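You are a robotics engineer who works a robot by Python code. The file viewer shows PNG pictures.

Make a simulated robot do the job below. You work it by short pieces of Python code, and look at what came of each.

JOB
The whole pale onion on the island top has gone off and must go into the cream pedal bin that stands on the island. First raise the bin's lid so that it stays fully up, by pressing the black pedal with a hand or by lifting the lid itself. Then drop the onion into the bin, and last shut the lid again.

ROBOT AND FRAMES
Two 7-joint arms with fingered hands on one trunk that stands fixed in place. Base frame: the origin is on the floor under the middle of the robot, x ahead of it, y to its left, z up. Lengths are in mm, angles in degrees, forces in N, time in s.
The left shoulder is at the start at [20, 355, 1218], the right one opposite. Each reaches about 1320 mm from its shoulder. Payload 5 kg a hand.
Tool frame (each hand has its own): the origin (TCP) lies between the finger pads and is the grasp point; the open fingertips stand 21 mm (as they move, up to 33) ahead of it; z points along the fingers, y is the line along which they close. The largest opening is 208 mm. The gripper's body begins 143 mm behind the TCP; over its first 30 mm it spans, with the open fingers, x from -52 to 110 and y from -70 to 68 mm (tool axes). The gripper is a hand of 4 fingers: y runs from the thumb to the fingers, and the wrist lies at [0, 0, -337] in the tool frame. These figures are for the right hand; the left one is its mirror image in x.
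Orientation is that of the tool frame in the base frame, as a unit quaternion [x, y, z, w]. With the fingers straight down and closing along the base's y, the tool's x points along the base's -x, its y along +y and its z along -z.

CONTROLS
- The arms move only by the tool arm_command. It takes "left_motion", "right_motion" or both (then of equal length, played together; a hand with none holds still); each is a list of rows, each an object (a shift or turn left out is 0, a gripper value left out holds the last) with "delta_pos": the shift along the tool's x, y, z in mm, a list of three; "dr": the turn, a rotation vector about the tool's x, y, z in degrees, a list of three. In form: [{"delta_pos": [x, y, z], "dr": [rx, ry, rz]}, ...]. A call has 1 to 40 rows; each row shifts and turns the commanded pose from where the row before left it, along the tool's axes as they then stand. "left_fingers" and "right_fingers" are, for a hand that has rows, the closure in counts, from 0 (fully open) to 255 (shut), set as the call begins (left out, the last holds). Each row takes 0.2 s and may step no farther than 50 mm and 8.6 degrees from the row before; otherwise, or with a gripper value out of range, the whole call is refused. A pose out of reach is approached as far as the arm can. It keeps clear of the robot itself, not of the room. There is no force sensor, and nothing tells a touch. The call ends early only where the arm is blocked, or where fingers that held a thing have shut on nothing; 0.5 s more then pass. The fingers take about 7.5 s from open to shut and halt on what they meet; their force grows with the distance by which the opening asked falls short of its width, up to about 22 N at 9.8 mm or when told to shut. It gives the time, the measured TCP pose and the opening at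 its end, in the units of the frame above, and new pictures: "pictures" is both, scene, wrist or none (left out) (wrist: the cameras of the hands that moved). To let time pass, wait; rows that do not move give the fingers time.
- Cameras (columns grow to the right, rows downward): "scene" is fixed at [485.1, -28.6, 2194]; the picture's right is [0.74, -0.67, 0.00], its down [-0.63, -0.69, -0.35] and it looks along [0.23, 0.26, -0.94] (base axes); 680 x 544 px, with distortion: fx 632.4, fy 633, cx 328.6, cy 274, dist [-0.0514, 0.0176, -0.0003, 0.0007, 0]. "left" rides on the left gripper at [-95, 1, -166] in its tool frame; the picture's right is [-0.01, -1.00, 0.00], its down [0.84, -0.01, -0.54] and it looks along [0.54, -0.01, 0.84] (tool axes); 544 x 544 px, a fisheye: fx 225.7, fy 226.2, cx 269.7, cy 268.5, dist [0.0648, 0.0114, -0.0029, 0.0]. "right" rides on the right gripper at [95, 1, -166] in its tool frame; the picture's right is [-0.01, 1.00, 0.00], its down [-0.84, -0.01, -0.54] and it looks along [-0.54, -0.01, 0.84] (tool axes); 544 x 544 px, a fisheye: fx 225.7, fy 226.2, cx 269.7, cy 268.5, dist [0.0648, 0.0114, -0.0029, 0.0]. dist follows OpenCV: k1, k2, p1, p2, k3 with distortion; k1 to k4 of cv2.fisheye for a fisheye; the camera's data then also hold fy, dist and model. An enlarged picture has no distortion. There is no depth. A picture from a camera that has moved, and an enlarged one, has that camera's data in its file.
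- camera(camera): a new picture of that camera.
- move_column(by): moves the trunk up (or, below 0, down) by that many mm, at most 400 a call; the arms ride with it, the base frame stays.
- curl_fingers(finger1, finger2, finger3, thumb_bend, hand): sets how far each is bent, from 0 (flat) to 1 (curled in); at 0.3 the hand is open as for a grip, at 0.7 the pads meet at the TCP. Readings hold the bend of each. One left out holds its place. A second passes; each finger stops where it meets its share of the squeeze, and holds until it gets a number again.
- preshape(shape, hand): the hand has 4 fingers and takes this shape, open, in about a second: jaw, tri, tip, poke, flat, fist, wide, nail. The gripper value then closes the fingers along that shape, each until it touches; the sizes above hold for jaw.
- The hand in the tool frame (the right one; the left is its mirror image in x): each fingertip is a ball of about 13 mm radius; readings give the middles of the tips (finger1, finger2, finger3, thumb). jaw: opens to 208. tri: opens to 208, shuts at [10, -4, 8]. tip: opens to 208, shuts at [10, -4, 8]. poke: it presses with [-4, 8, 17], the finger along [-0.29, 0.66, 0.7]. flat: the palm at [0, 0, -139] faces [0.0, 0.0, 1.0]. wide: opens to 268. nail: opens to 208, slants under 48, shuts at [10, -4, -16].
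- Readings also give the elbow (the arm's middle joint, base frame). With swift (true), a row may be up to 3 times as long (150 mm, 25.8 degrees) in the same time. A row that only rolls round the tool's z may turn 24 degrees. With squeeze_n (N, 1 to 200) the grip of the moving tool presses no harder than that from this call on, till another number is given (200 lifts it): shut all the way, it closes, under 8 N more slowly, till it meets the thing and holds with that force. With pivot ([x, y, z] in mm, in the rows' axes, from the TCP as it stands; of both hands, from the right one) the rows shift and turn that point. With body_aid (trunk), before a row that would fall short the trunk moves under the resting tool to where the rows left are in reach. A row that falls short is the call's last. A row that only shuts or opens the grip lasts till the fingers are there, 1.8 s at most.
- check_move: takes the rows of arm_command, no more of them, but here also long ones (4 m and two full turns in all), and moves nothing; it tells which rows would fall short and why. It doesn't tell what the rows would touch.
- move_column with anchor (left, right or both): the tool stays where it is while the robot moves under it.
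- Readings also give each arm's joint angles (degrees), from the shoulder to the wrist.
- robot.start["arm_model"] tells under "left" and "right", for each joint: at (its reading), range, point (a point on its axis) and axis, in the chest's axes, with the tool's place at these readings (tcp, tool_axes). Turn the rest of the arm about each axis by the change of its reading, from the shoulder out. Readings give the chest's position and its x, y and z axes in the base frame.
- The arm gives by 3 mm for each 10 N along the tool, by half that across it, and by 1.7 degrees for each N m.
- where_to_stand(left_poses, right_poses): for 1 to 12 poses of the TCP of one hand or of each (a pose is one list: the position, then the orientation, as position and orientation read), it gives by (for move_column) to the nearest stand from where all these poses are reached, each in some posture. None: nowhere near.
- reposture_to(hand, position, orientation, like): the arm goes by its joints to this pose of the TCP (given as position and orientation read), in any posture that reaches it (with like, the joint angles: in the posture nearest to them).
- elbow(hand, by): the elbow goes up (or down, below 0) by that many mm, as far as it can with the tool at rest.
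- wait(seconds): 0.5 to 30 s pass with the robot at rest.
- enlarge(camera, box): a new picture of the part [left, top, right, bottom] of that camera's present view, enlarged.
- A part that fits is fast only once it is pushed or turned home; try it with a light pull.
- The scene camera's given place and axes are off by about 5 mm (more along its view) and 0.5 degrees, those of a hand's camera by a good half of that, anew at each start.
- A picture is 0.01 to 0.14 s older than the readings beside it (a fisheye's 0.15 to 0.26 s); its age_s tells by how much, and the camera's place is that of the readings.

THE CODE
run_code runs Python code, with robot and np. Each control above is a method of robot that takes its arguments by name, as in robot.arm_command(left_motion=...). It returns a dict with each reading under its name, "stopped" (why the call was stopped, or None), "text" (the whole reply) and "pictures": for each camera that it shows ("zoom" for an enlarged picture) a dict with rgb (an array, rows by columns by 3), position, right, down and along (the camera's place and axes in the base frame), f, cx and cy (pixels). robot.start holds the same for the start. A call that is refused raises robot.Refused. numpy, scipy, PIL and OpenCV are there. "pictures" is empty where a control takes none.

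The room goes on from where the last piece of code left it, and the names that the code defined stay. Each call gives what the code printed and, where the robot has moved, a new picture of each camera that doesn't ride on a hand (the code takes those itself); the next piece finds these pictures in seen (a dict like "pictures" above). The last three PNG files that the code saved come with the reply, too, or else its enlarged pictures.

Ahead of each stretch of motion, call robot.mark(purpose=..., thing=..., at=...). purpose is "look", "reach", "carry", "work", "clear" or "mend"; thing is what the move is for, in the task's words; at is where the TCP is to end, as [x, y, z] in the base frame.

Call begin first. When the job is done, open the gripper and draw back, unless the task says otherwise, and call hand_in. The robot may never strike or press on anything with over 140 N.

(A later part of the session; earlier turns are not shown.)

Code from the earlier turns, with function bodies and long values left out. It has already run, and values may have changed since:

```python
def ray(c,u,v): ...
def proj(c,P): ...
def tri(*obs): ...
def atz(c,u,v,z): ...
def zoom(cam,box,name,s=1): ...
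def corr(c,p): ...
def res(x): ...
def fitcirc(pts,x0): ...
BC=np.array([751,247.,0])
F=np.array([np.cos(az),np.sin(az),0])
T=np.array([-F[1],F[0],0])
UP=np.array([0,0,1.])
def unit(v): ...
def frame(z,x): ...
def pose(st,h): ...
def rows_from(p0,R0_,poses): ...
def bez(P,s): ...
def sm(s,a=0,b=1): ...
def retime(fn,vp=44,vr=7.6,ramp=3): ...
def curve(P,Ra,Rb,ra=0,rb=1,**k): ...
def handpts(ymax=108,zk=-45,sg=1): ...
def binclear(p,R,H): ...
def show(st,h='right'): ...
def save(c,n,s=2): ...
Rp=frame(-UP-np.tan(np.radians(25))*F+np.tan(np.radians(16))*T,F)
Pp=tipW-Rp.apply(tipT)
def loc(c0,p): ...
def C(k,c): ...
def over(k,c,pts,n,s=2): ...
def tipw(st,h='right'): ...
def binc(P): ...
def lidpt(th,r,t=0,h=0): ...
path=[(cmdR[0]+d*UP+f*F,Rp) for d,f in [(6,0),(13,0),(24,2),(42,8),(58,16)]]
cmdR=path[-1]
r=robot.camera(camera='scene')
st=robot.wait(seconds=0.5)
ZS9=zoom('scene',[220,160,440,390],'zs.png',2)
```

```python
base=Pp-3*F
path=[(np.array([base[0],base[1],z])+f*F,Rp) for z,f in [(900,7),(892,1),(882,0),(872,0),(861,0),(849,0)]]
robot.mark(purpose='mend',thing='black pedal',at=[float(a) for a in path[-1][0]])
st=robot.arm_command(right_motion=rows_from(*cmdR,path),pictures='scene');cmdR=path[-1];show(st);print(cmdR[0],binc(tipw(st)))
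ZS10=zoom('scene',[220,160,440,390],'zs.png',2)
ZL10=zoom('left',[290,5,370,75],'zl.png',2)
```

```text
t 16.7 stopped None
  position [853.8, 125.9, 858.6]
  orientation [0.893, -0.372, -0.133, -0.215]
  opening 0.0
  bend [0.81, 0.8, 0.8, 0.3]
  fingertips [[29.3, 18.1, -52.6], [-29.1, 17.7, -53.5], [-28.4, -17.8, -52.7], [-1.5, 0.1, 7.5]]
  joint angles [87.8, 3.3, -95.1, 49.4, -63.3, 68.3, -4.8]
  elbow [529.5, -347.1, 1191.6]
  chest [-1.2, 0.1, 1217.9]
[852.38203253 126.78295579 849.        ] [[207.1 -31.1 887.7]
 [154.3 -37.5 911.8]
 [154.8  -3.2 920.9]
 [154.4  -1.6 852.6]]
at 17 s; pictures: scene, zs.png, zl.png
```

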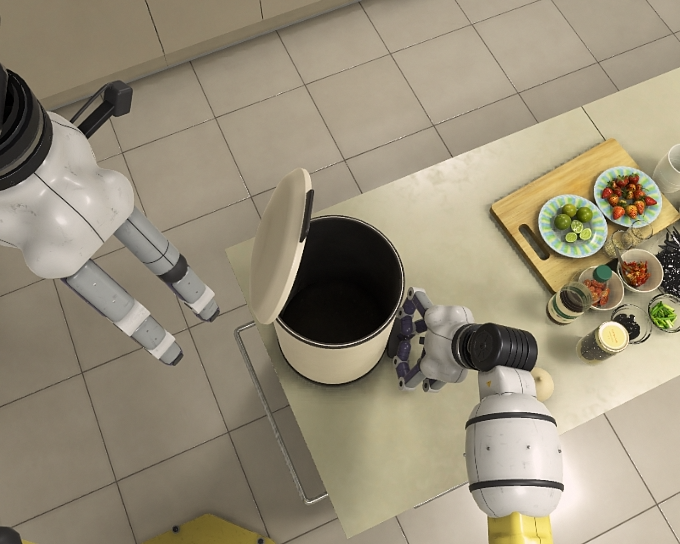

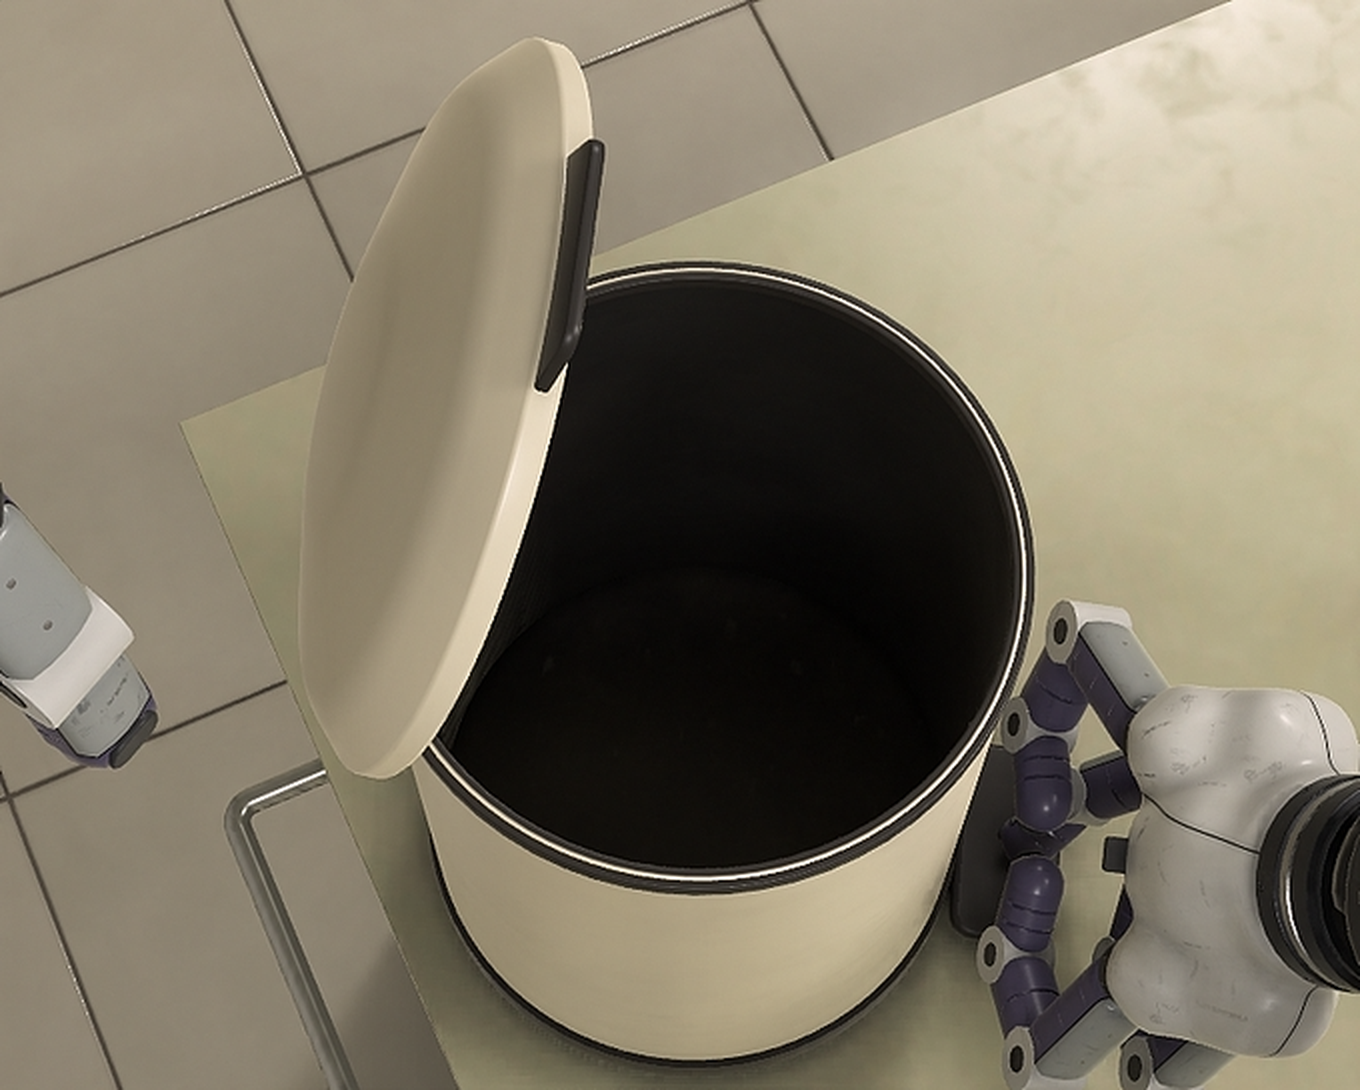

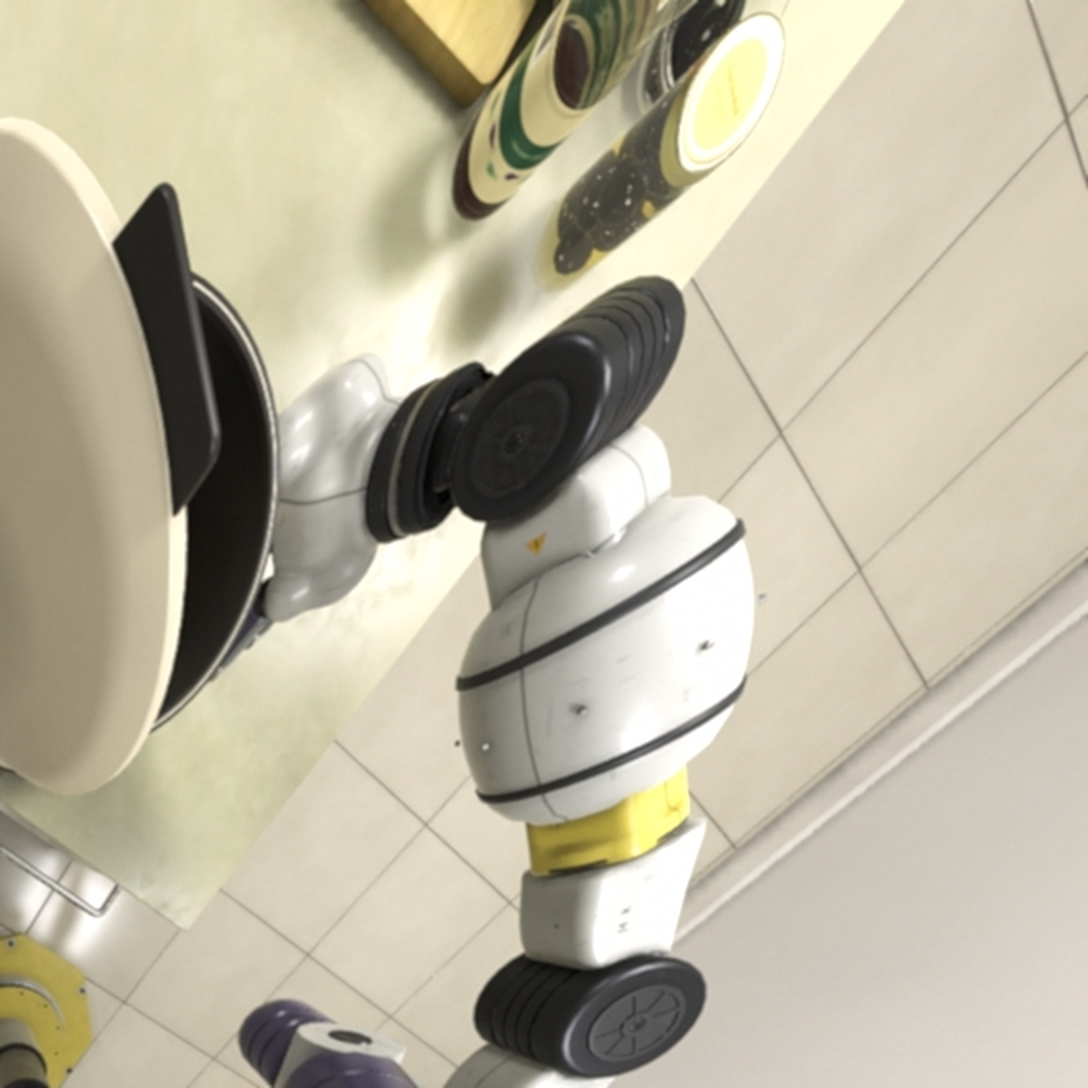

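```python
pl,Rl=pose(st,'left')
RL=frame(-UP,-T);print(RL.as_matrix().round(2))
PL=BC-58*F+1418*UP
path=curve([pl,BC-90*F-30*T+1560*UP,PL+110*UP,PL],Rl,RL,0,0.7,vp=30)
rows=rows_from(pl,Rl,path);print(len(rows),binc([p for p,R in path]).tolist())
ck=robot.check_move(left_motion=rows+rows_from(PL,RL,[(PL-170*F+20*UP,RL)]));print(ck['text'])
if 'every row is in reach' in ck['text']:
    robot.mark(purpose='reach',thing="bin's lid",at=[float(a) for a in PL])
    st=robot.arm_command(left_motion=rows,left_fingers=120,pictures='wrist');cmdL=path[-1];show(st,'left');print(binc(tipw(st,'left')),st['right_position'])
    save(st['pictures']['left'],'l1.png')
```

```text
[[-0.75 -0.66 -0.  ]
 [-0.66  0.75  0.  ]
 [ 0.    0.   -1.  ]]
14 [[-228.6, -155.7, 1569.3], [-216.5, -144.8, 1568.3], [-198.4, -128.3, 1566.5], [-177.3, -109.2, 1563.7], [-156.3, -90.1, 1559.8], [-135.6, -71.2, 1554.4], [-115.3, -52.6, 1546.5], [-96.1, -35.1, 1534.8], [-79.4, -19.8, 1517.4], [-67.5, -8.8, 1493.9], [-61.0, -2.8, 1466.8], [-58.6, -0.6, 1442.5], [-58.1, -0.1, 1426.2], [-58.0, -0.0, 1418.0]]
every row is in reach
left fingertips at the last pose, as now bent (base frame): [[544.0, 526.0, 1431.0], [501.0, 487.0, 1431.0], [656.0, 312.0, 1431.0], [699.0, 351.0, 1431.0]]
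t 20.7 stopped None
  position [713.3, 292.0, 1418.1]
  orientation [-0.355, 0.935, -0.002, 0.0]
  opening 109.3
  bend [0.49, 0.49, 0.49, 0.49]
  fingertips [[-29.5, 66.7, 8.0], [29.3, 66.7, 8.2], [29.6, -67.4, 7.4], [-28.9, -67.8, 8.4]]
  joint angles [145.5, 19.6, -128.4, 61.6, -39.4, 104.6, -18.0]
  elbow [314.4, 500.3, 1608.3]
  chest [-1.4, 0.2, 1217.8]
[[-125.4   31.  1409.8]
 [-125.3  -27.8 1409.7]
 [   8.8  -27.9 1411. ]
 [   9.1   30.6 1409.9]] [852.3, 125.8, 858.1]
at 21 s; pictures: scene, l1.png
```

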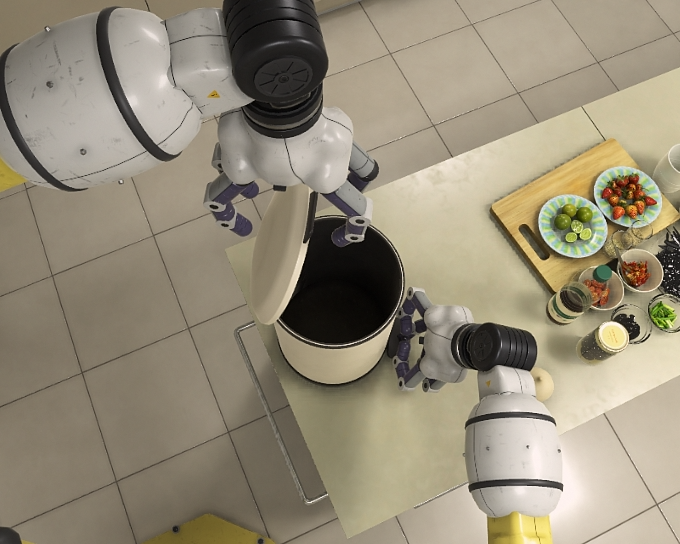

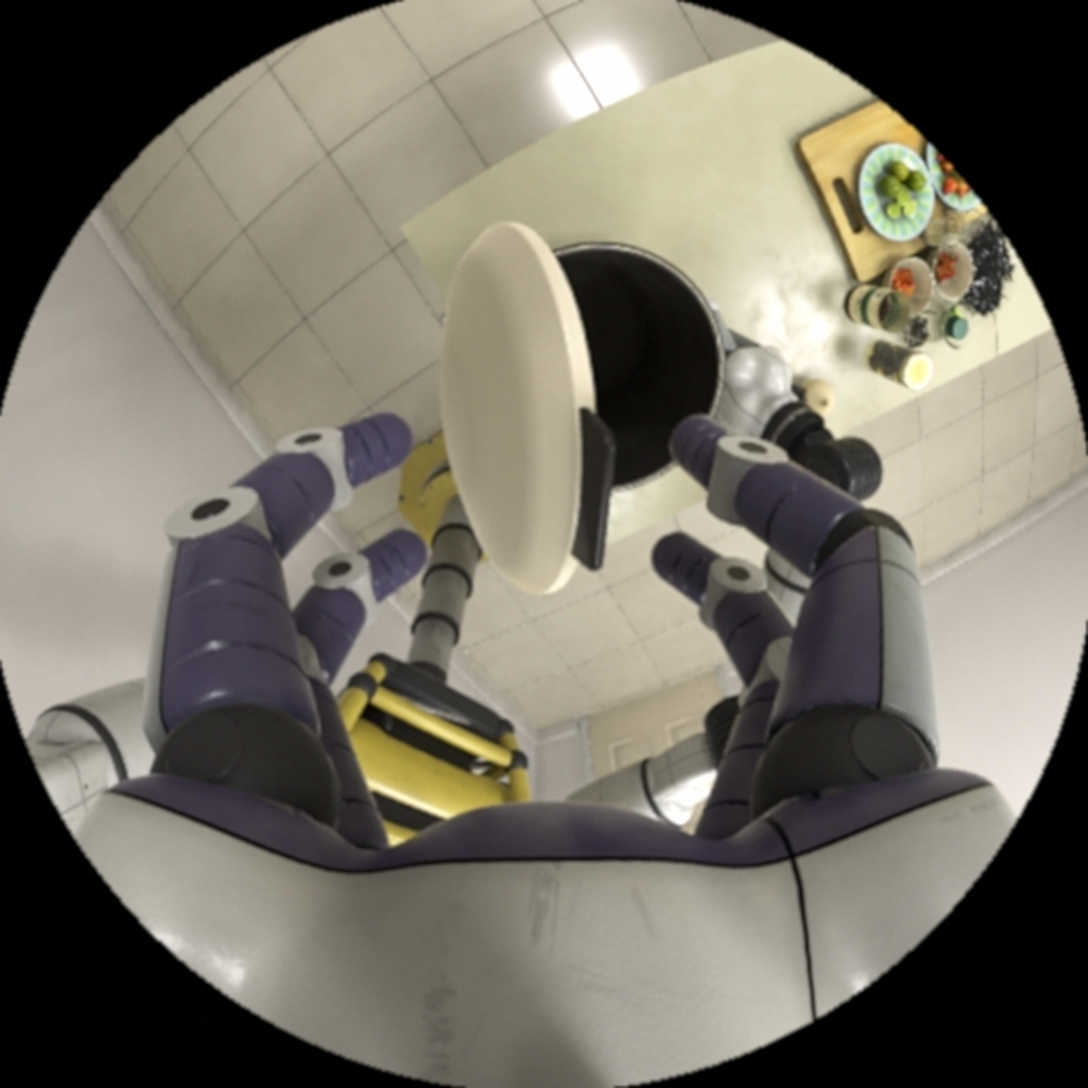

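```python
def tcpL(th,h=-16,r=253,y=-67.5): return lidpt(th,r,0,h)-RL.apply([0,y,8])
path=[(tcpL(th),RL) for th in [65,67.5,70,72.5,75,77.5,79.5,81]]
print(binc([p for p,_ in path]))
robot.mark(purpose='work',thing="bin's lid",at=[float(a) for a in path[-1][0]])
st=robot.arm_command(left_motion=rows_from(*cmdL,path),pictures='wrist');cmdL=path[-1];show(st,'left');print(cmdL[0],binc(tipw(st,'left')),st['right_position'])
save(st['pictures']['left'],'l1.png')
ZS11=zoom('scene',[220,160,440,390],'zs.png',2)
```

```text
[[ -66.1    0.  1400.5]
 [ -75.9    0.  1405.6]
 [ -85.9    0.  1410.3]
 [ -96.2    0.  1414.5]
 [-106.6    0.  1418.2]
 [-117.1    0.  1421.5]
 [-125.7    0.  1423.8]
 [-132.1    0.  1425.4]]
t 22.8 stopped None
  position [663.6, 346.2, 1426.3]
  orientation [-0.355, 0.935, -0.002, 0.0]
  opening 109.5
  bend [0.49, 0.49, 0.49, 0.49]
  fingertips [[-29.5, 66.7, 8.0], [29.3, 66.7, 8.2], [28.6, -67.8, 7.8], [-28.9, -67.8, 8.4]]
  joint angles [150.7, 26.7, -129.3, 70.3, -40.3, 104.9, -17.3]
  elbow [269.8, 556.8, 1614.6]
  chest [-1.5, 0.1, 1217.4]
[ 663.45525752  345.95133098 1425.38219873] [[-198.9   29.7 1418. ]
 [-198.8  -29.1 1417.9]
 [ -64.3  -28.2 1418.8]
 [ -64.4   29.3 1418.1]] [852.3, 125.7, 857.7]
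at 23 s; pictures: scene, l1.png, zs.png
```

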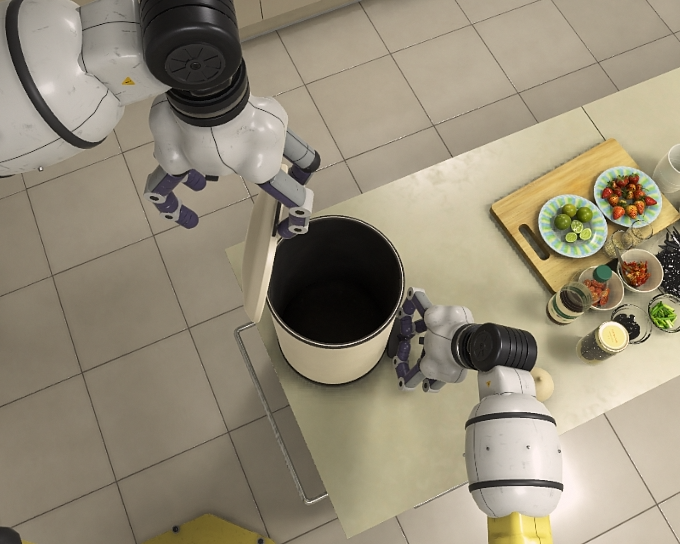

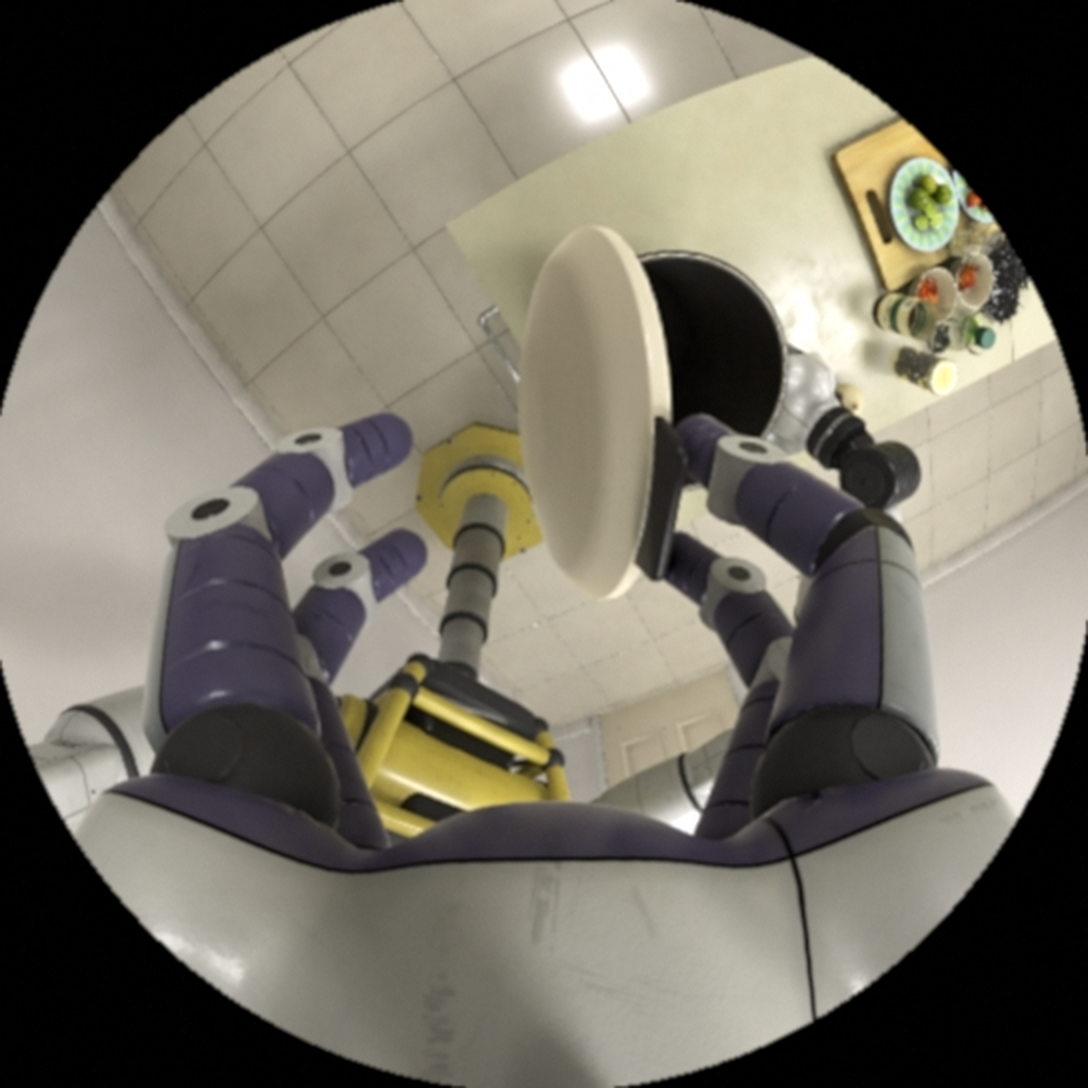

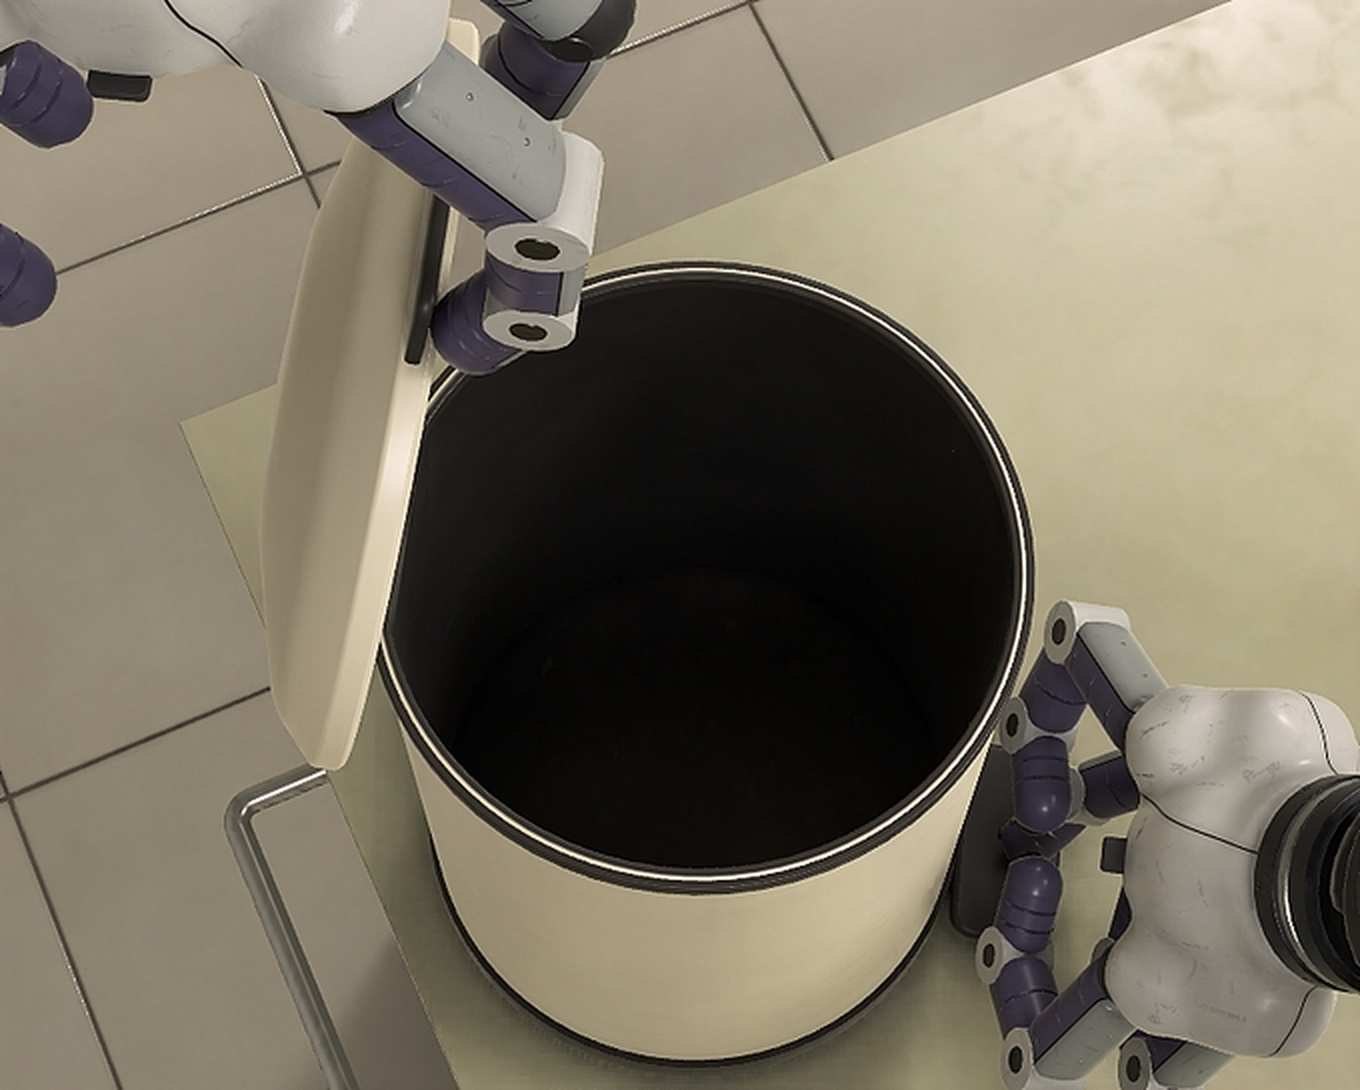

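```python
path=[(tcpL(th),RL) for th in [83,85,87,88.5,90]]
robot.mark(purpose='work',thing="bin's lid",at=[float(a) for a in path[-1][0]])
st=robot.arm_command(left_motion=rows_from(*cmdL,path),pictures='wrist');cmdL=path[-1];show(st,'left');print(cmdL[0],binc(tipw(st,'left')),st['right_position'])
save(st['pictures']['left'],'l1.png')
ZS12=zoom('scene',[220,160,440,390],'zs.png',2)
```

```text
t 24.3 stopped None
  position [635.8, 377.5, 1432.4]
  orientation [-0.355, 0.935, -0.002, 0.001]
  opening 109.5
  bend [0.49, 0.49, 0.49, 0.49]
  fingertips [[-29.5, 66.7, 8.0], [29.3, 66.7, 8.2], [28.6, -67.8, 7.8], [-28.9, -67.8, 8.4]]
  joint angles [151.6, 31.6, -126.0, 74.1, -43.2, 107.0, -15.5]
  elbow [250.2, 600.1, 1602.9]
  chest [-1.5, 0.1, 1218.0]
[ 637.36066173  375.44590612 1431.        ] [[-240.8   29.6 1424.1]
 [-240.7  -29.2 1423.9]
 [-106.2  -28.3 1424.9]
 [-106.3   29.2 1424.3]] [852.4, 125.6, 858.1]
at 24 s; pictures: scene, l1.png, zs.png
```

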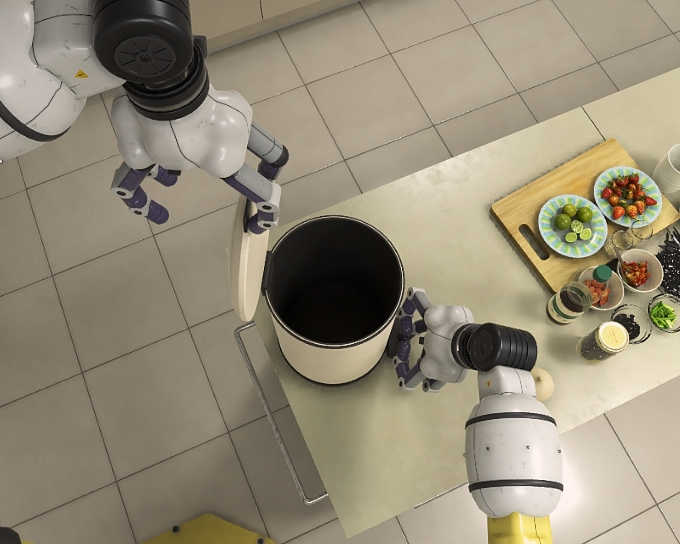

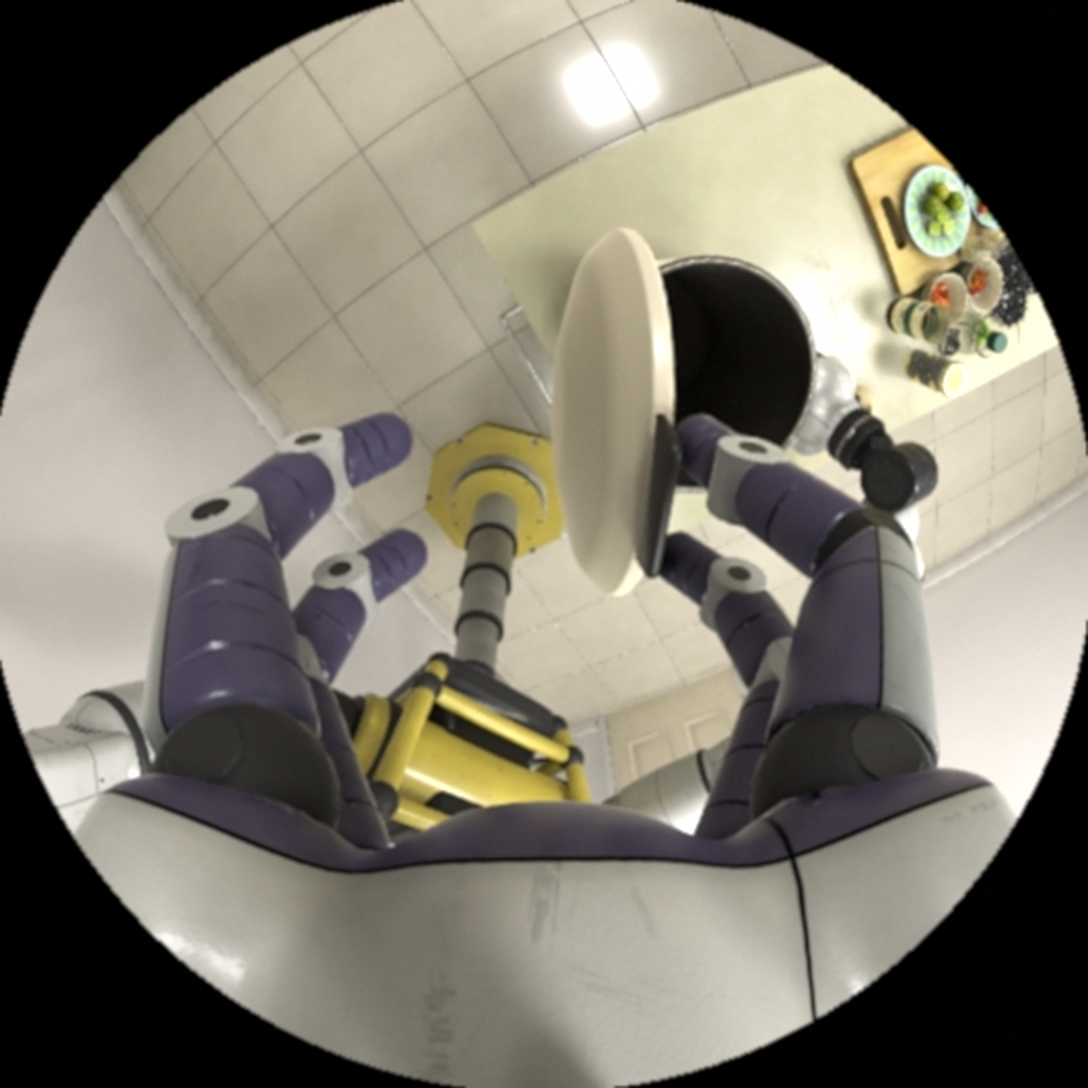

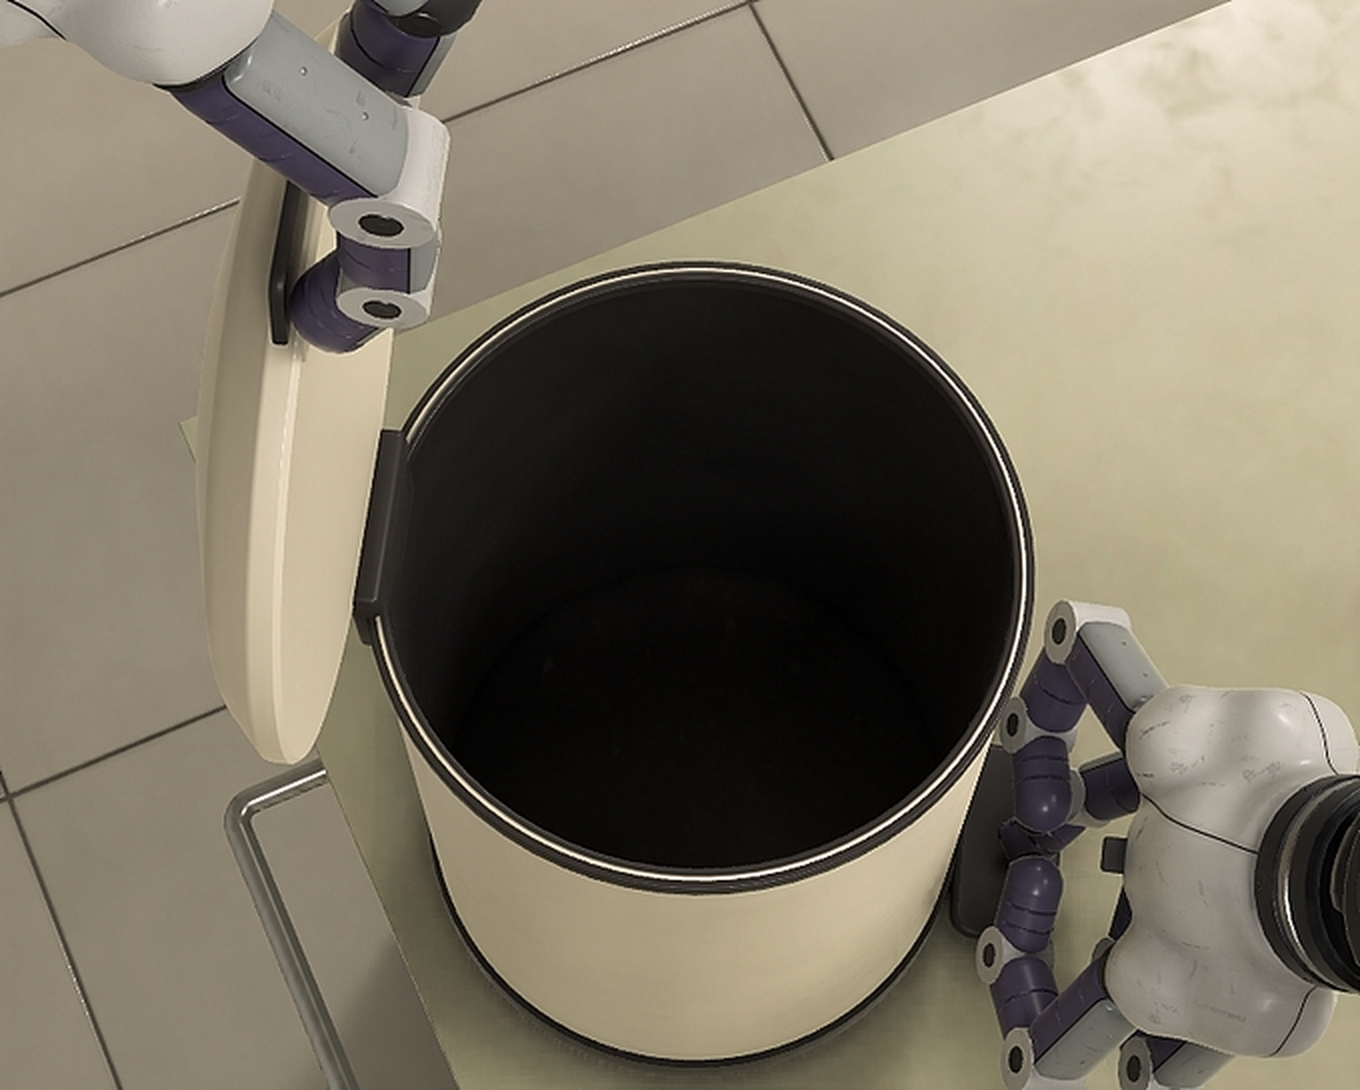

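```python
path=[(tcpL(th),RL) for th in [92,94,95.5,96.5]]
robot.mark(purpose='work',thing="bin's lid",at=[float(a) for a in path[-1][0]])
st=robot.arm_command(left_motion=rows_from(*cmdL,path),pictures='wrist');cmdL=path[-1];show(st,'left');print(cmdL[0],binc(tipw(st,'left')),st['right_position'])
save(st['pictures']['left'],'l1.png')
ZS13=zoom('scene',[220,160,440,390],'zs.png',2)
```

```text
t 25.5 stopped None
  position [619.7, 399.0, 1432.3]
  orientation [-0.355, 0.935, -0.002, 0.001]
  opening 109.5
  bend [0.49, 0.49, 0.49, 0.49]
  fingertips [[-29.5, 66.7, 8.0], [29.3, 66.7, 8.2], [28.6, -67.8, 7.8], [-28.9, -67.8, 8.4]]
  joint angles [153.2, 34.4, -126.0, 76.8, -43.9, 107.7, -15.2]
  elbow [237.2, 620.3, 1600.2]
  chest [-1.6, 0.2, 1218.0]
[ 618.31479916  396.97333767 1431.18493091] [[-267.5   31.8 1424. ]
 [-267.5  -27.  1423.8]
 [-133.   -26.1 1424.8]
 [-133.    31.4 1424.2]] [852.1, 125.9, 857.9]
at 26 s; pictures: scene, l1.png, zs.png
```

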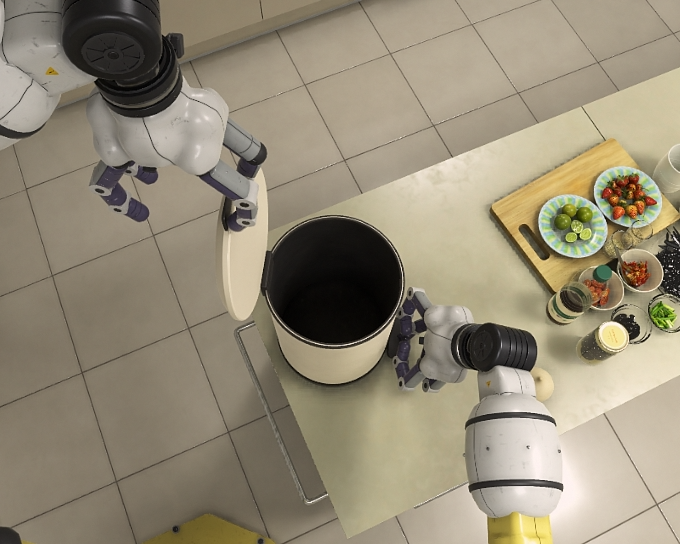

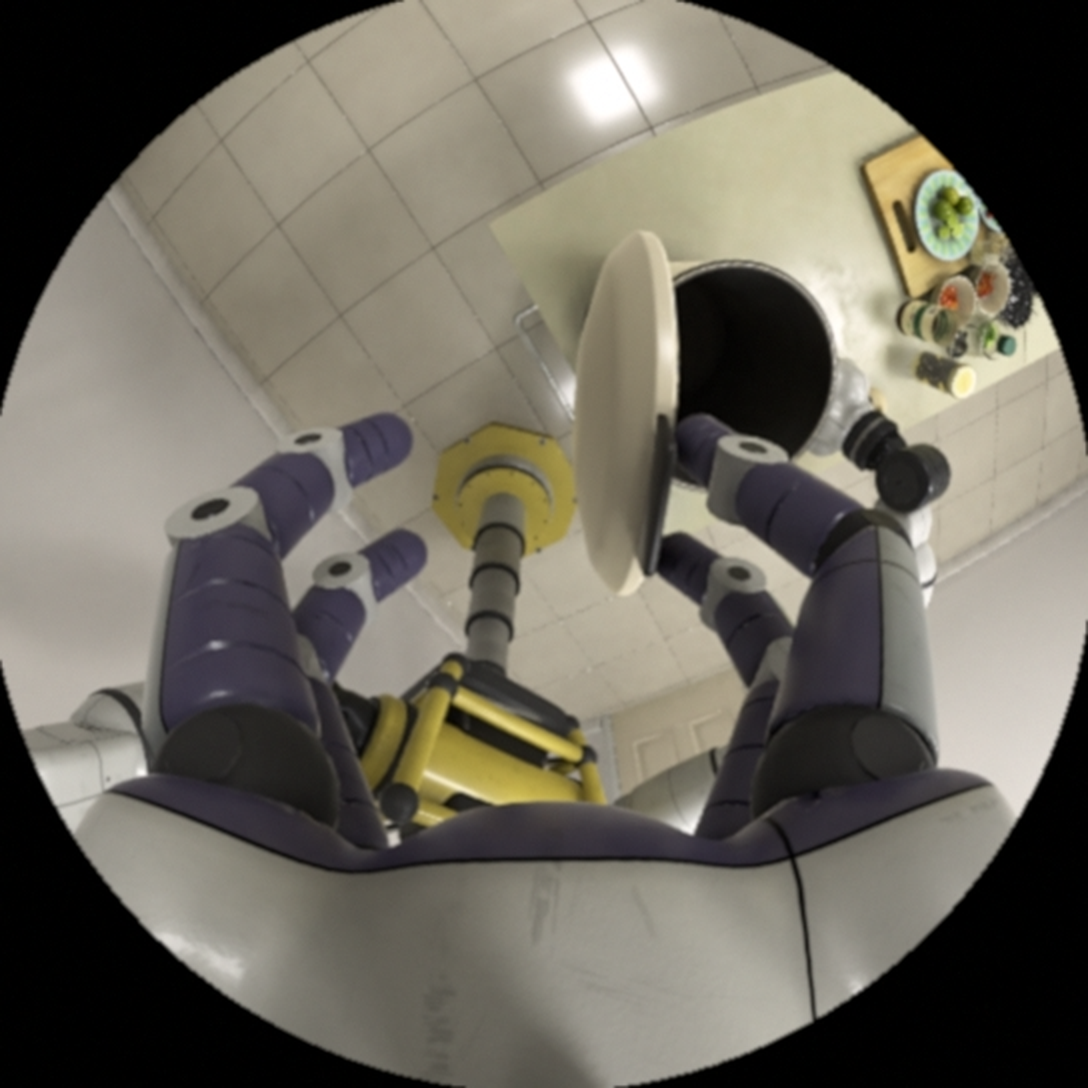

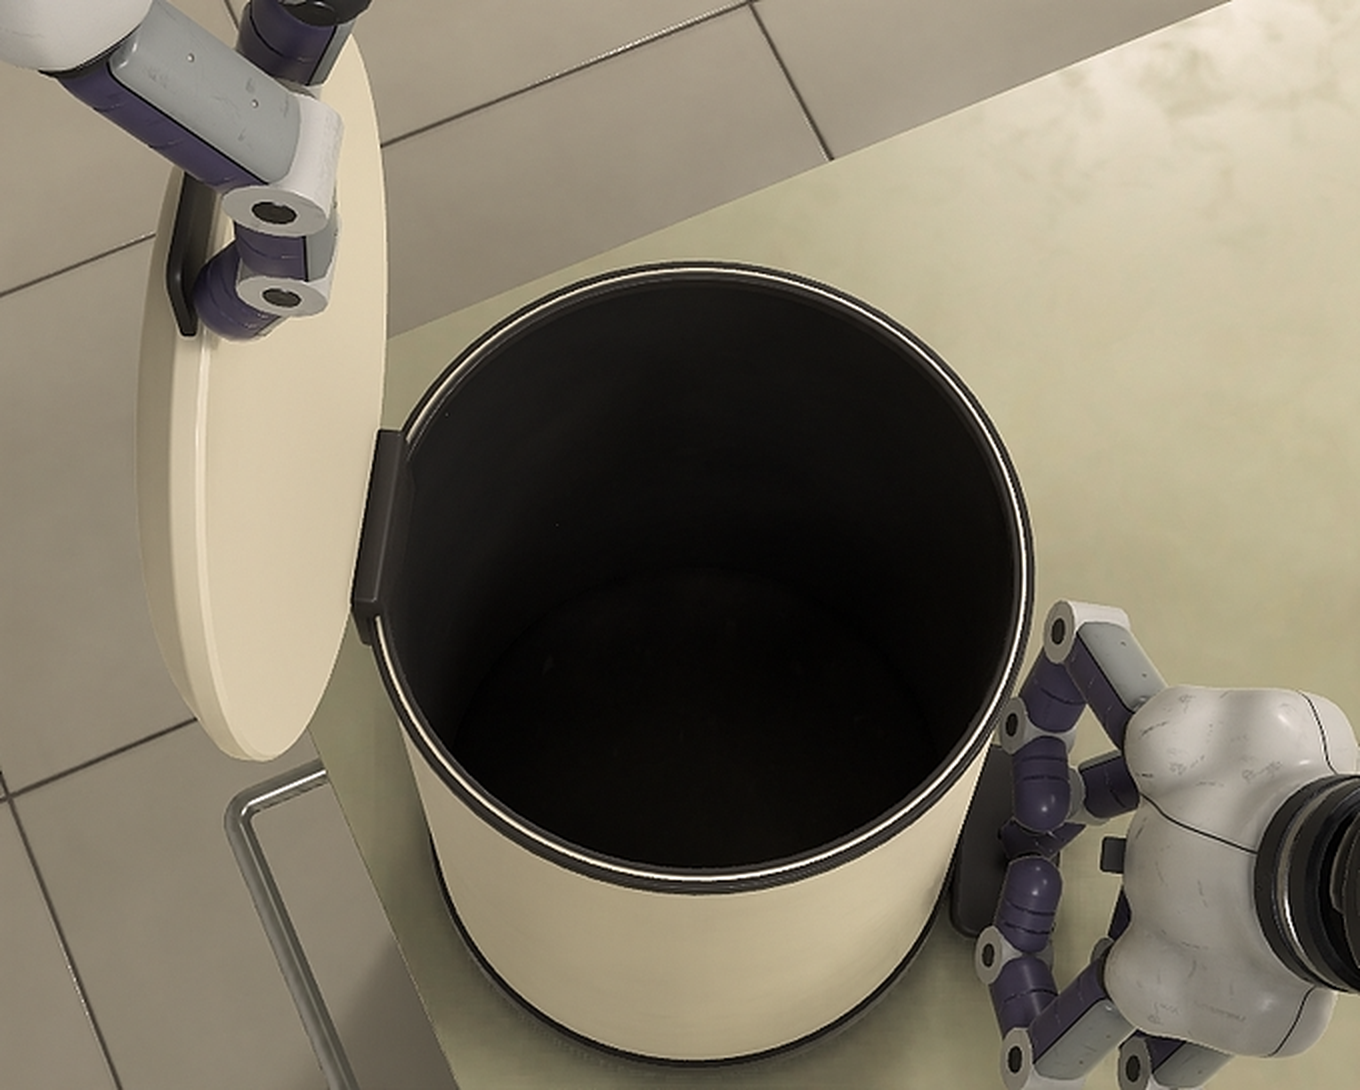

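```python
path=[(tcpL(th),RL) for th in [98.5,100,101,102]]
robot.mark(purpose='work',thing="bin's lid",at=[float(a) for a in path[-1][0]])
st=robot.arm_command(left_motion=rows_from(*cmdL,path),pictures='wrist');cmdL=path[-1];show(st,'left');print(cmdL[0],binc(tipw(st,'left')),st['right_position'])
save(st['pictures']['left'],'l1.png')
ZS14=zoom('scene',[220,160,440,390],'zs.png',2)
```

```text
t 26.8 stopped None
  position [605.4, 411.3, 1430.2]
  orientation [-0.356, 0.934, -0.005, 0.002]
  opening 94.5
  bend [0.57, 0.57, 0.49, 0.5]
  fingertips [[-28.2, 46.5, 7.1], [29.2, 45.9, 7.2], [28.7, -66.1, 8.3], [-30.3, -65.4, 8.7]]
  joint angles [154.3, 36.7, -125.9, 79.1, -44.4, 107.8, -14.7]
  elbow [224.1, 635.0, 1595.0]
  chest [-0.8, -1.2, 1218.4]
[ 602.27407131  415.1040823  1428.79793004] [[-266.1   27.8 1422.6]
 [-265.2  -29.6 1422.5]
 [-153.2  -28.6 1422.6]
 [-154.2   30.4 1422.2]] [853.0, 127.9, 864.2]
at 27 s; pictures: scene, l1.png, zs.png
```

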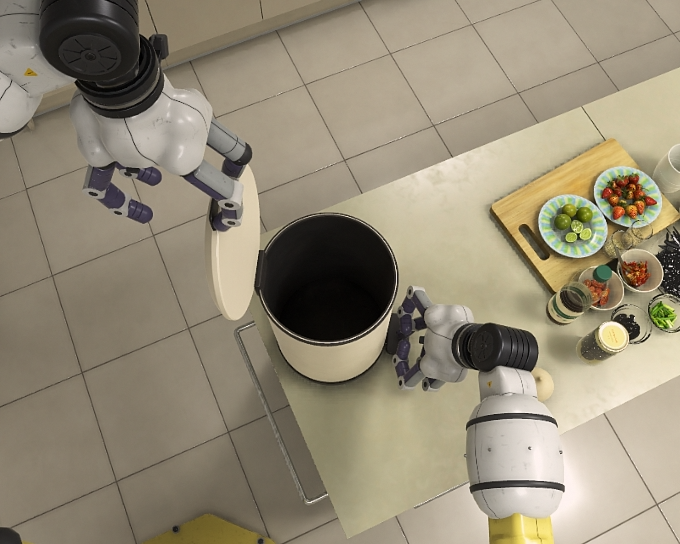

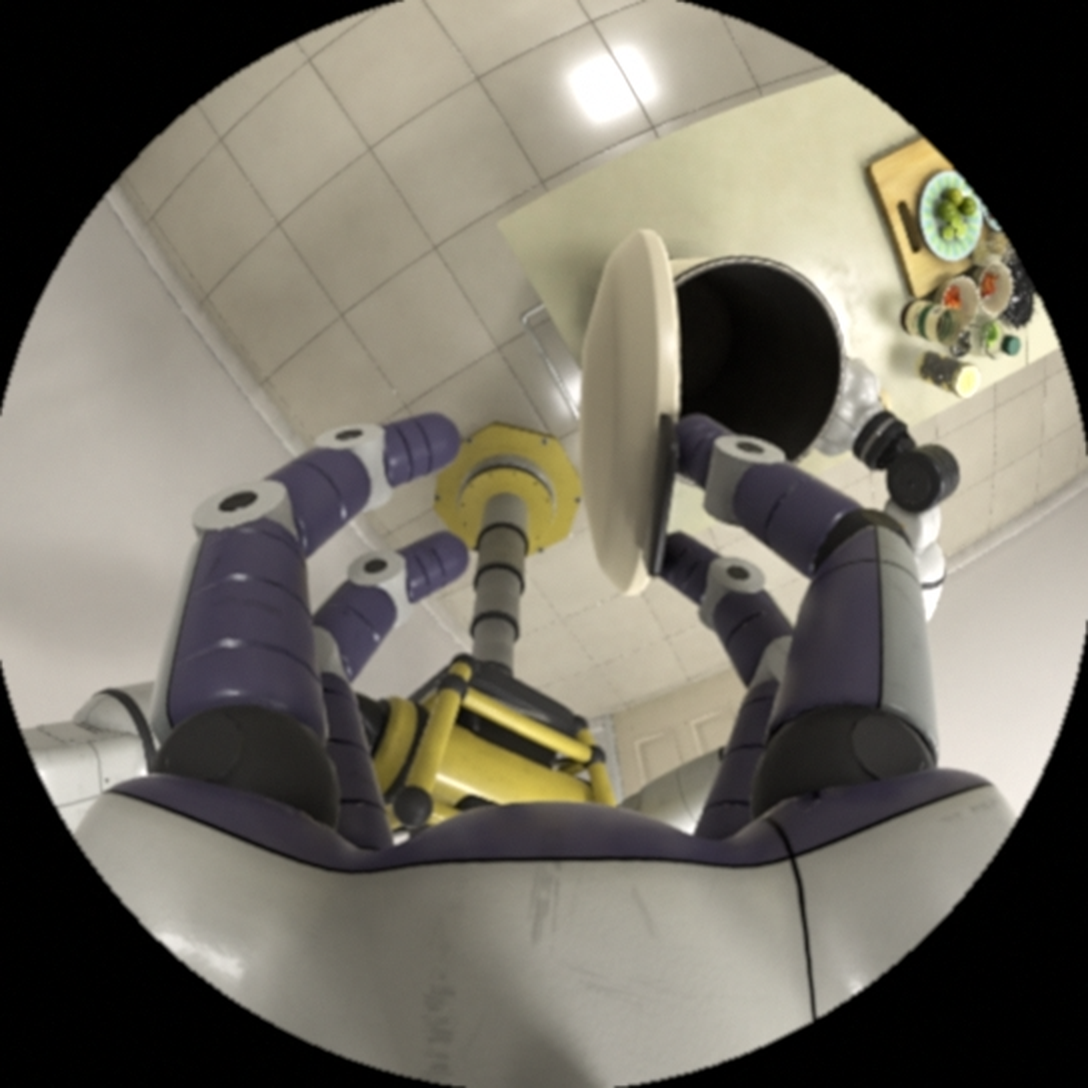

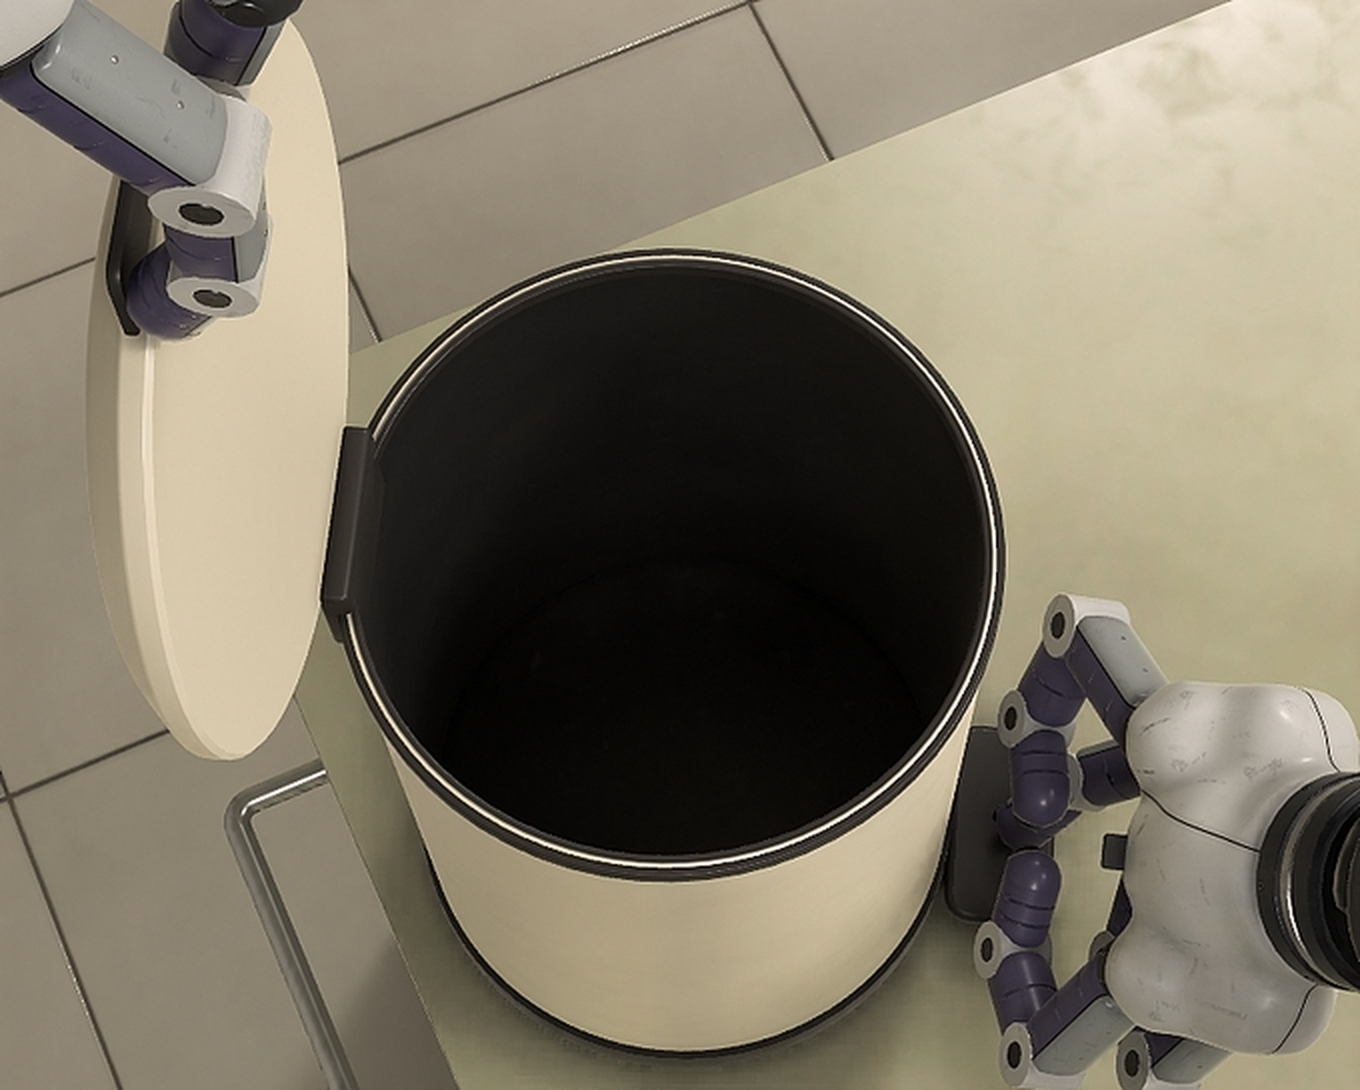

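```python
path=[(tcpL(th),RL) for th in [101,100,99,98,97,96,94.5,93,92]]
robot.mark(purpose='mend',thing="bin's lid",at=[float(a) for a in path[-1][0]])
st=robot.arm_command(left_motion=rows_from(*cmdL,path),pictures='wrist');cmdL=path[-1];show(st,'left');print(cmdL[0],binc(tipw(st,'left')),st['right_position'])
save(st['pictures']['left'],'l1.png')
ZS15=zoom('scene',[220,160,440,390],'zs.png',2)
```

```text
t 29.1 stopped None
  position [632.1, 384.0, 1433.4]
  orientation [-0.355, 0.935, -0.001, -0.001]
  opening 109.0
  bend [0.49, 0.49, 0.49, 0.49]
  fingertips [[-28.6, 67.4, 8.0], [29.3, 68.2, 8.9], [28.8, -67.7, 7.6], [-29.4, -66.4, 7.6]]
  joint angles [151.9, 32.3, -125.8, 74.5, -43.5, 107.7, -15.4]
  elbow [252.3, 603.7, 1601.8]
  chest [-0.9, -0.4, 1216.8]
[ 631.50355146  382.06616497 1431.40427118] [[-248.8   30.2 1425.2]
 [-249.5  -27.7 1424.5]
 [-113.6  -27.  1426. ]
 [-115.    31.2 1425.8]] [852.7, 128.0, 859.1]
at 29 s; pictures: scene, l1.png, zs.png
```

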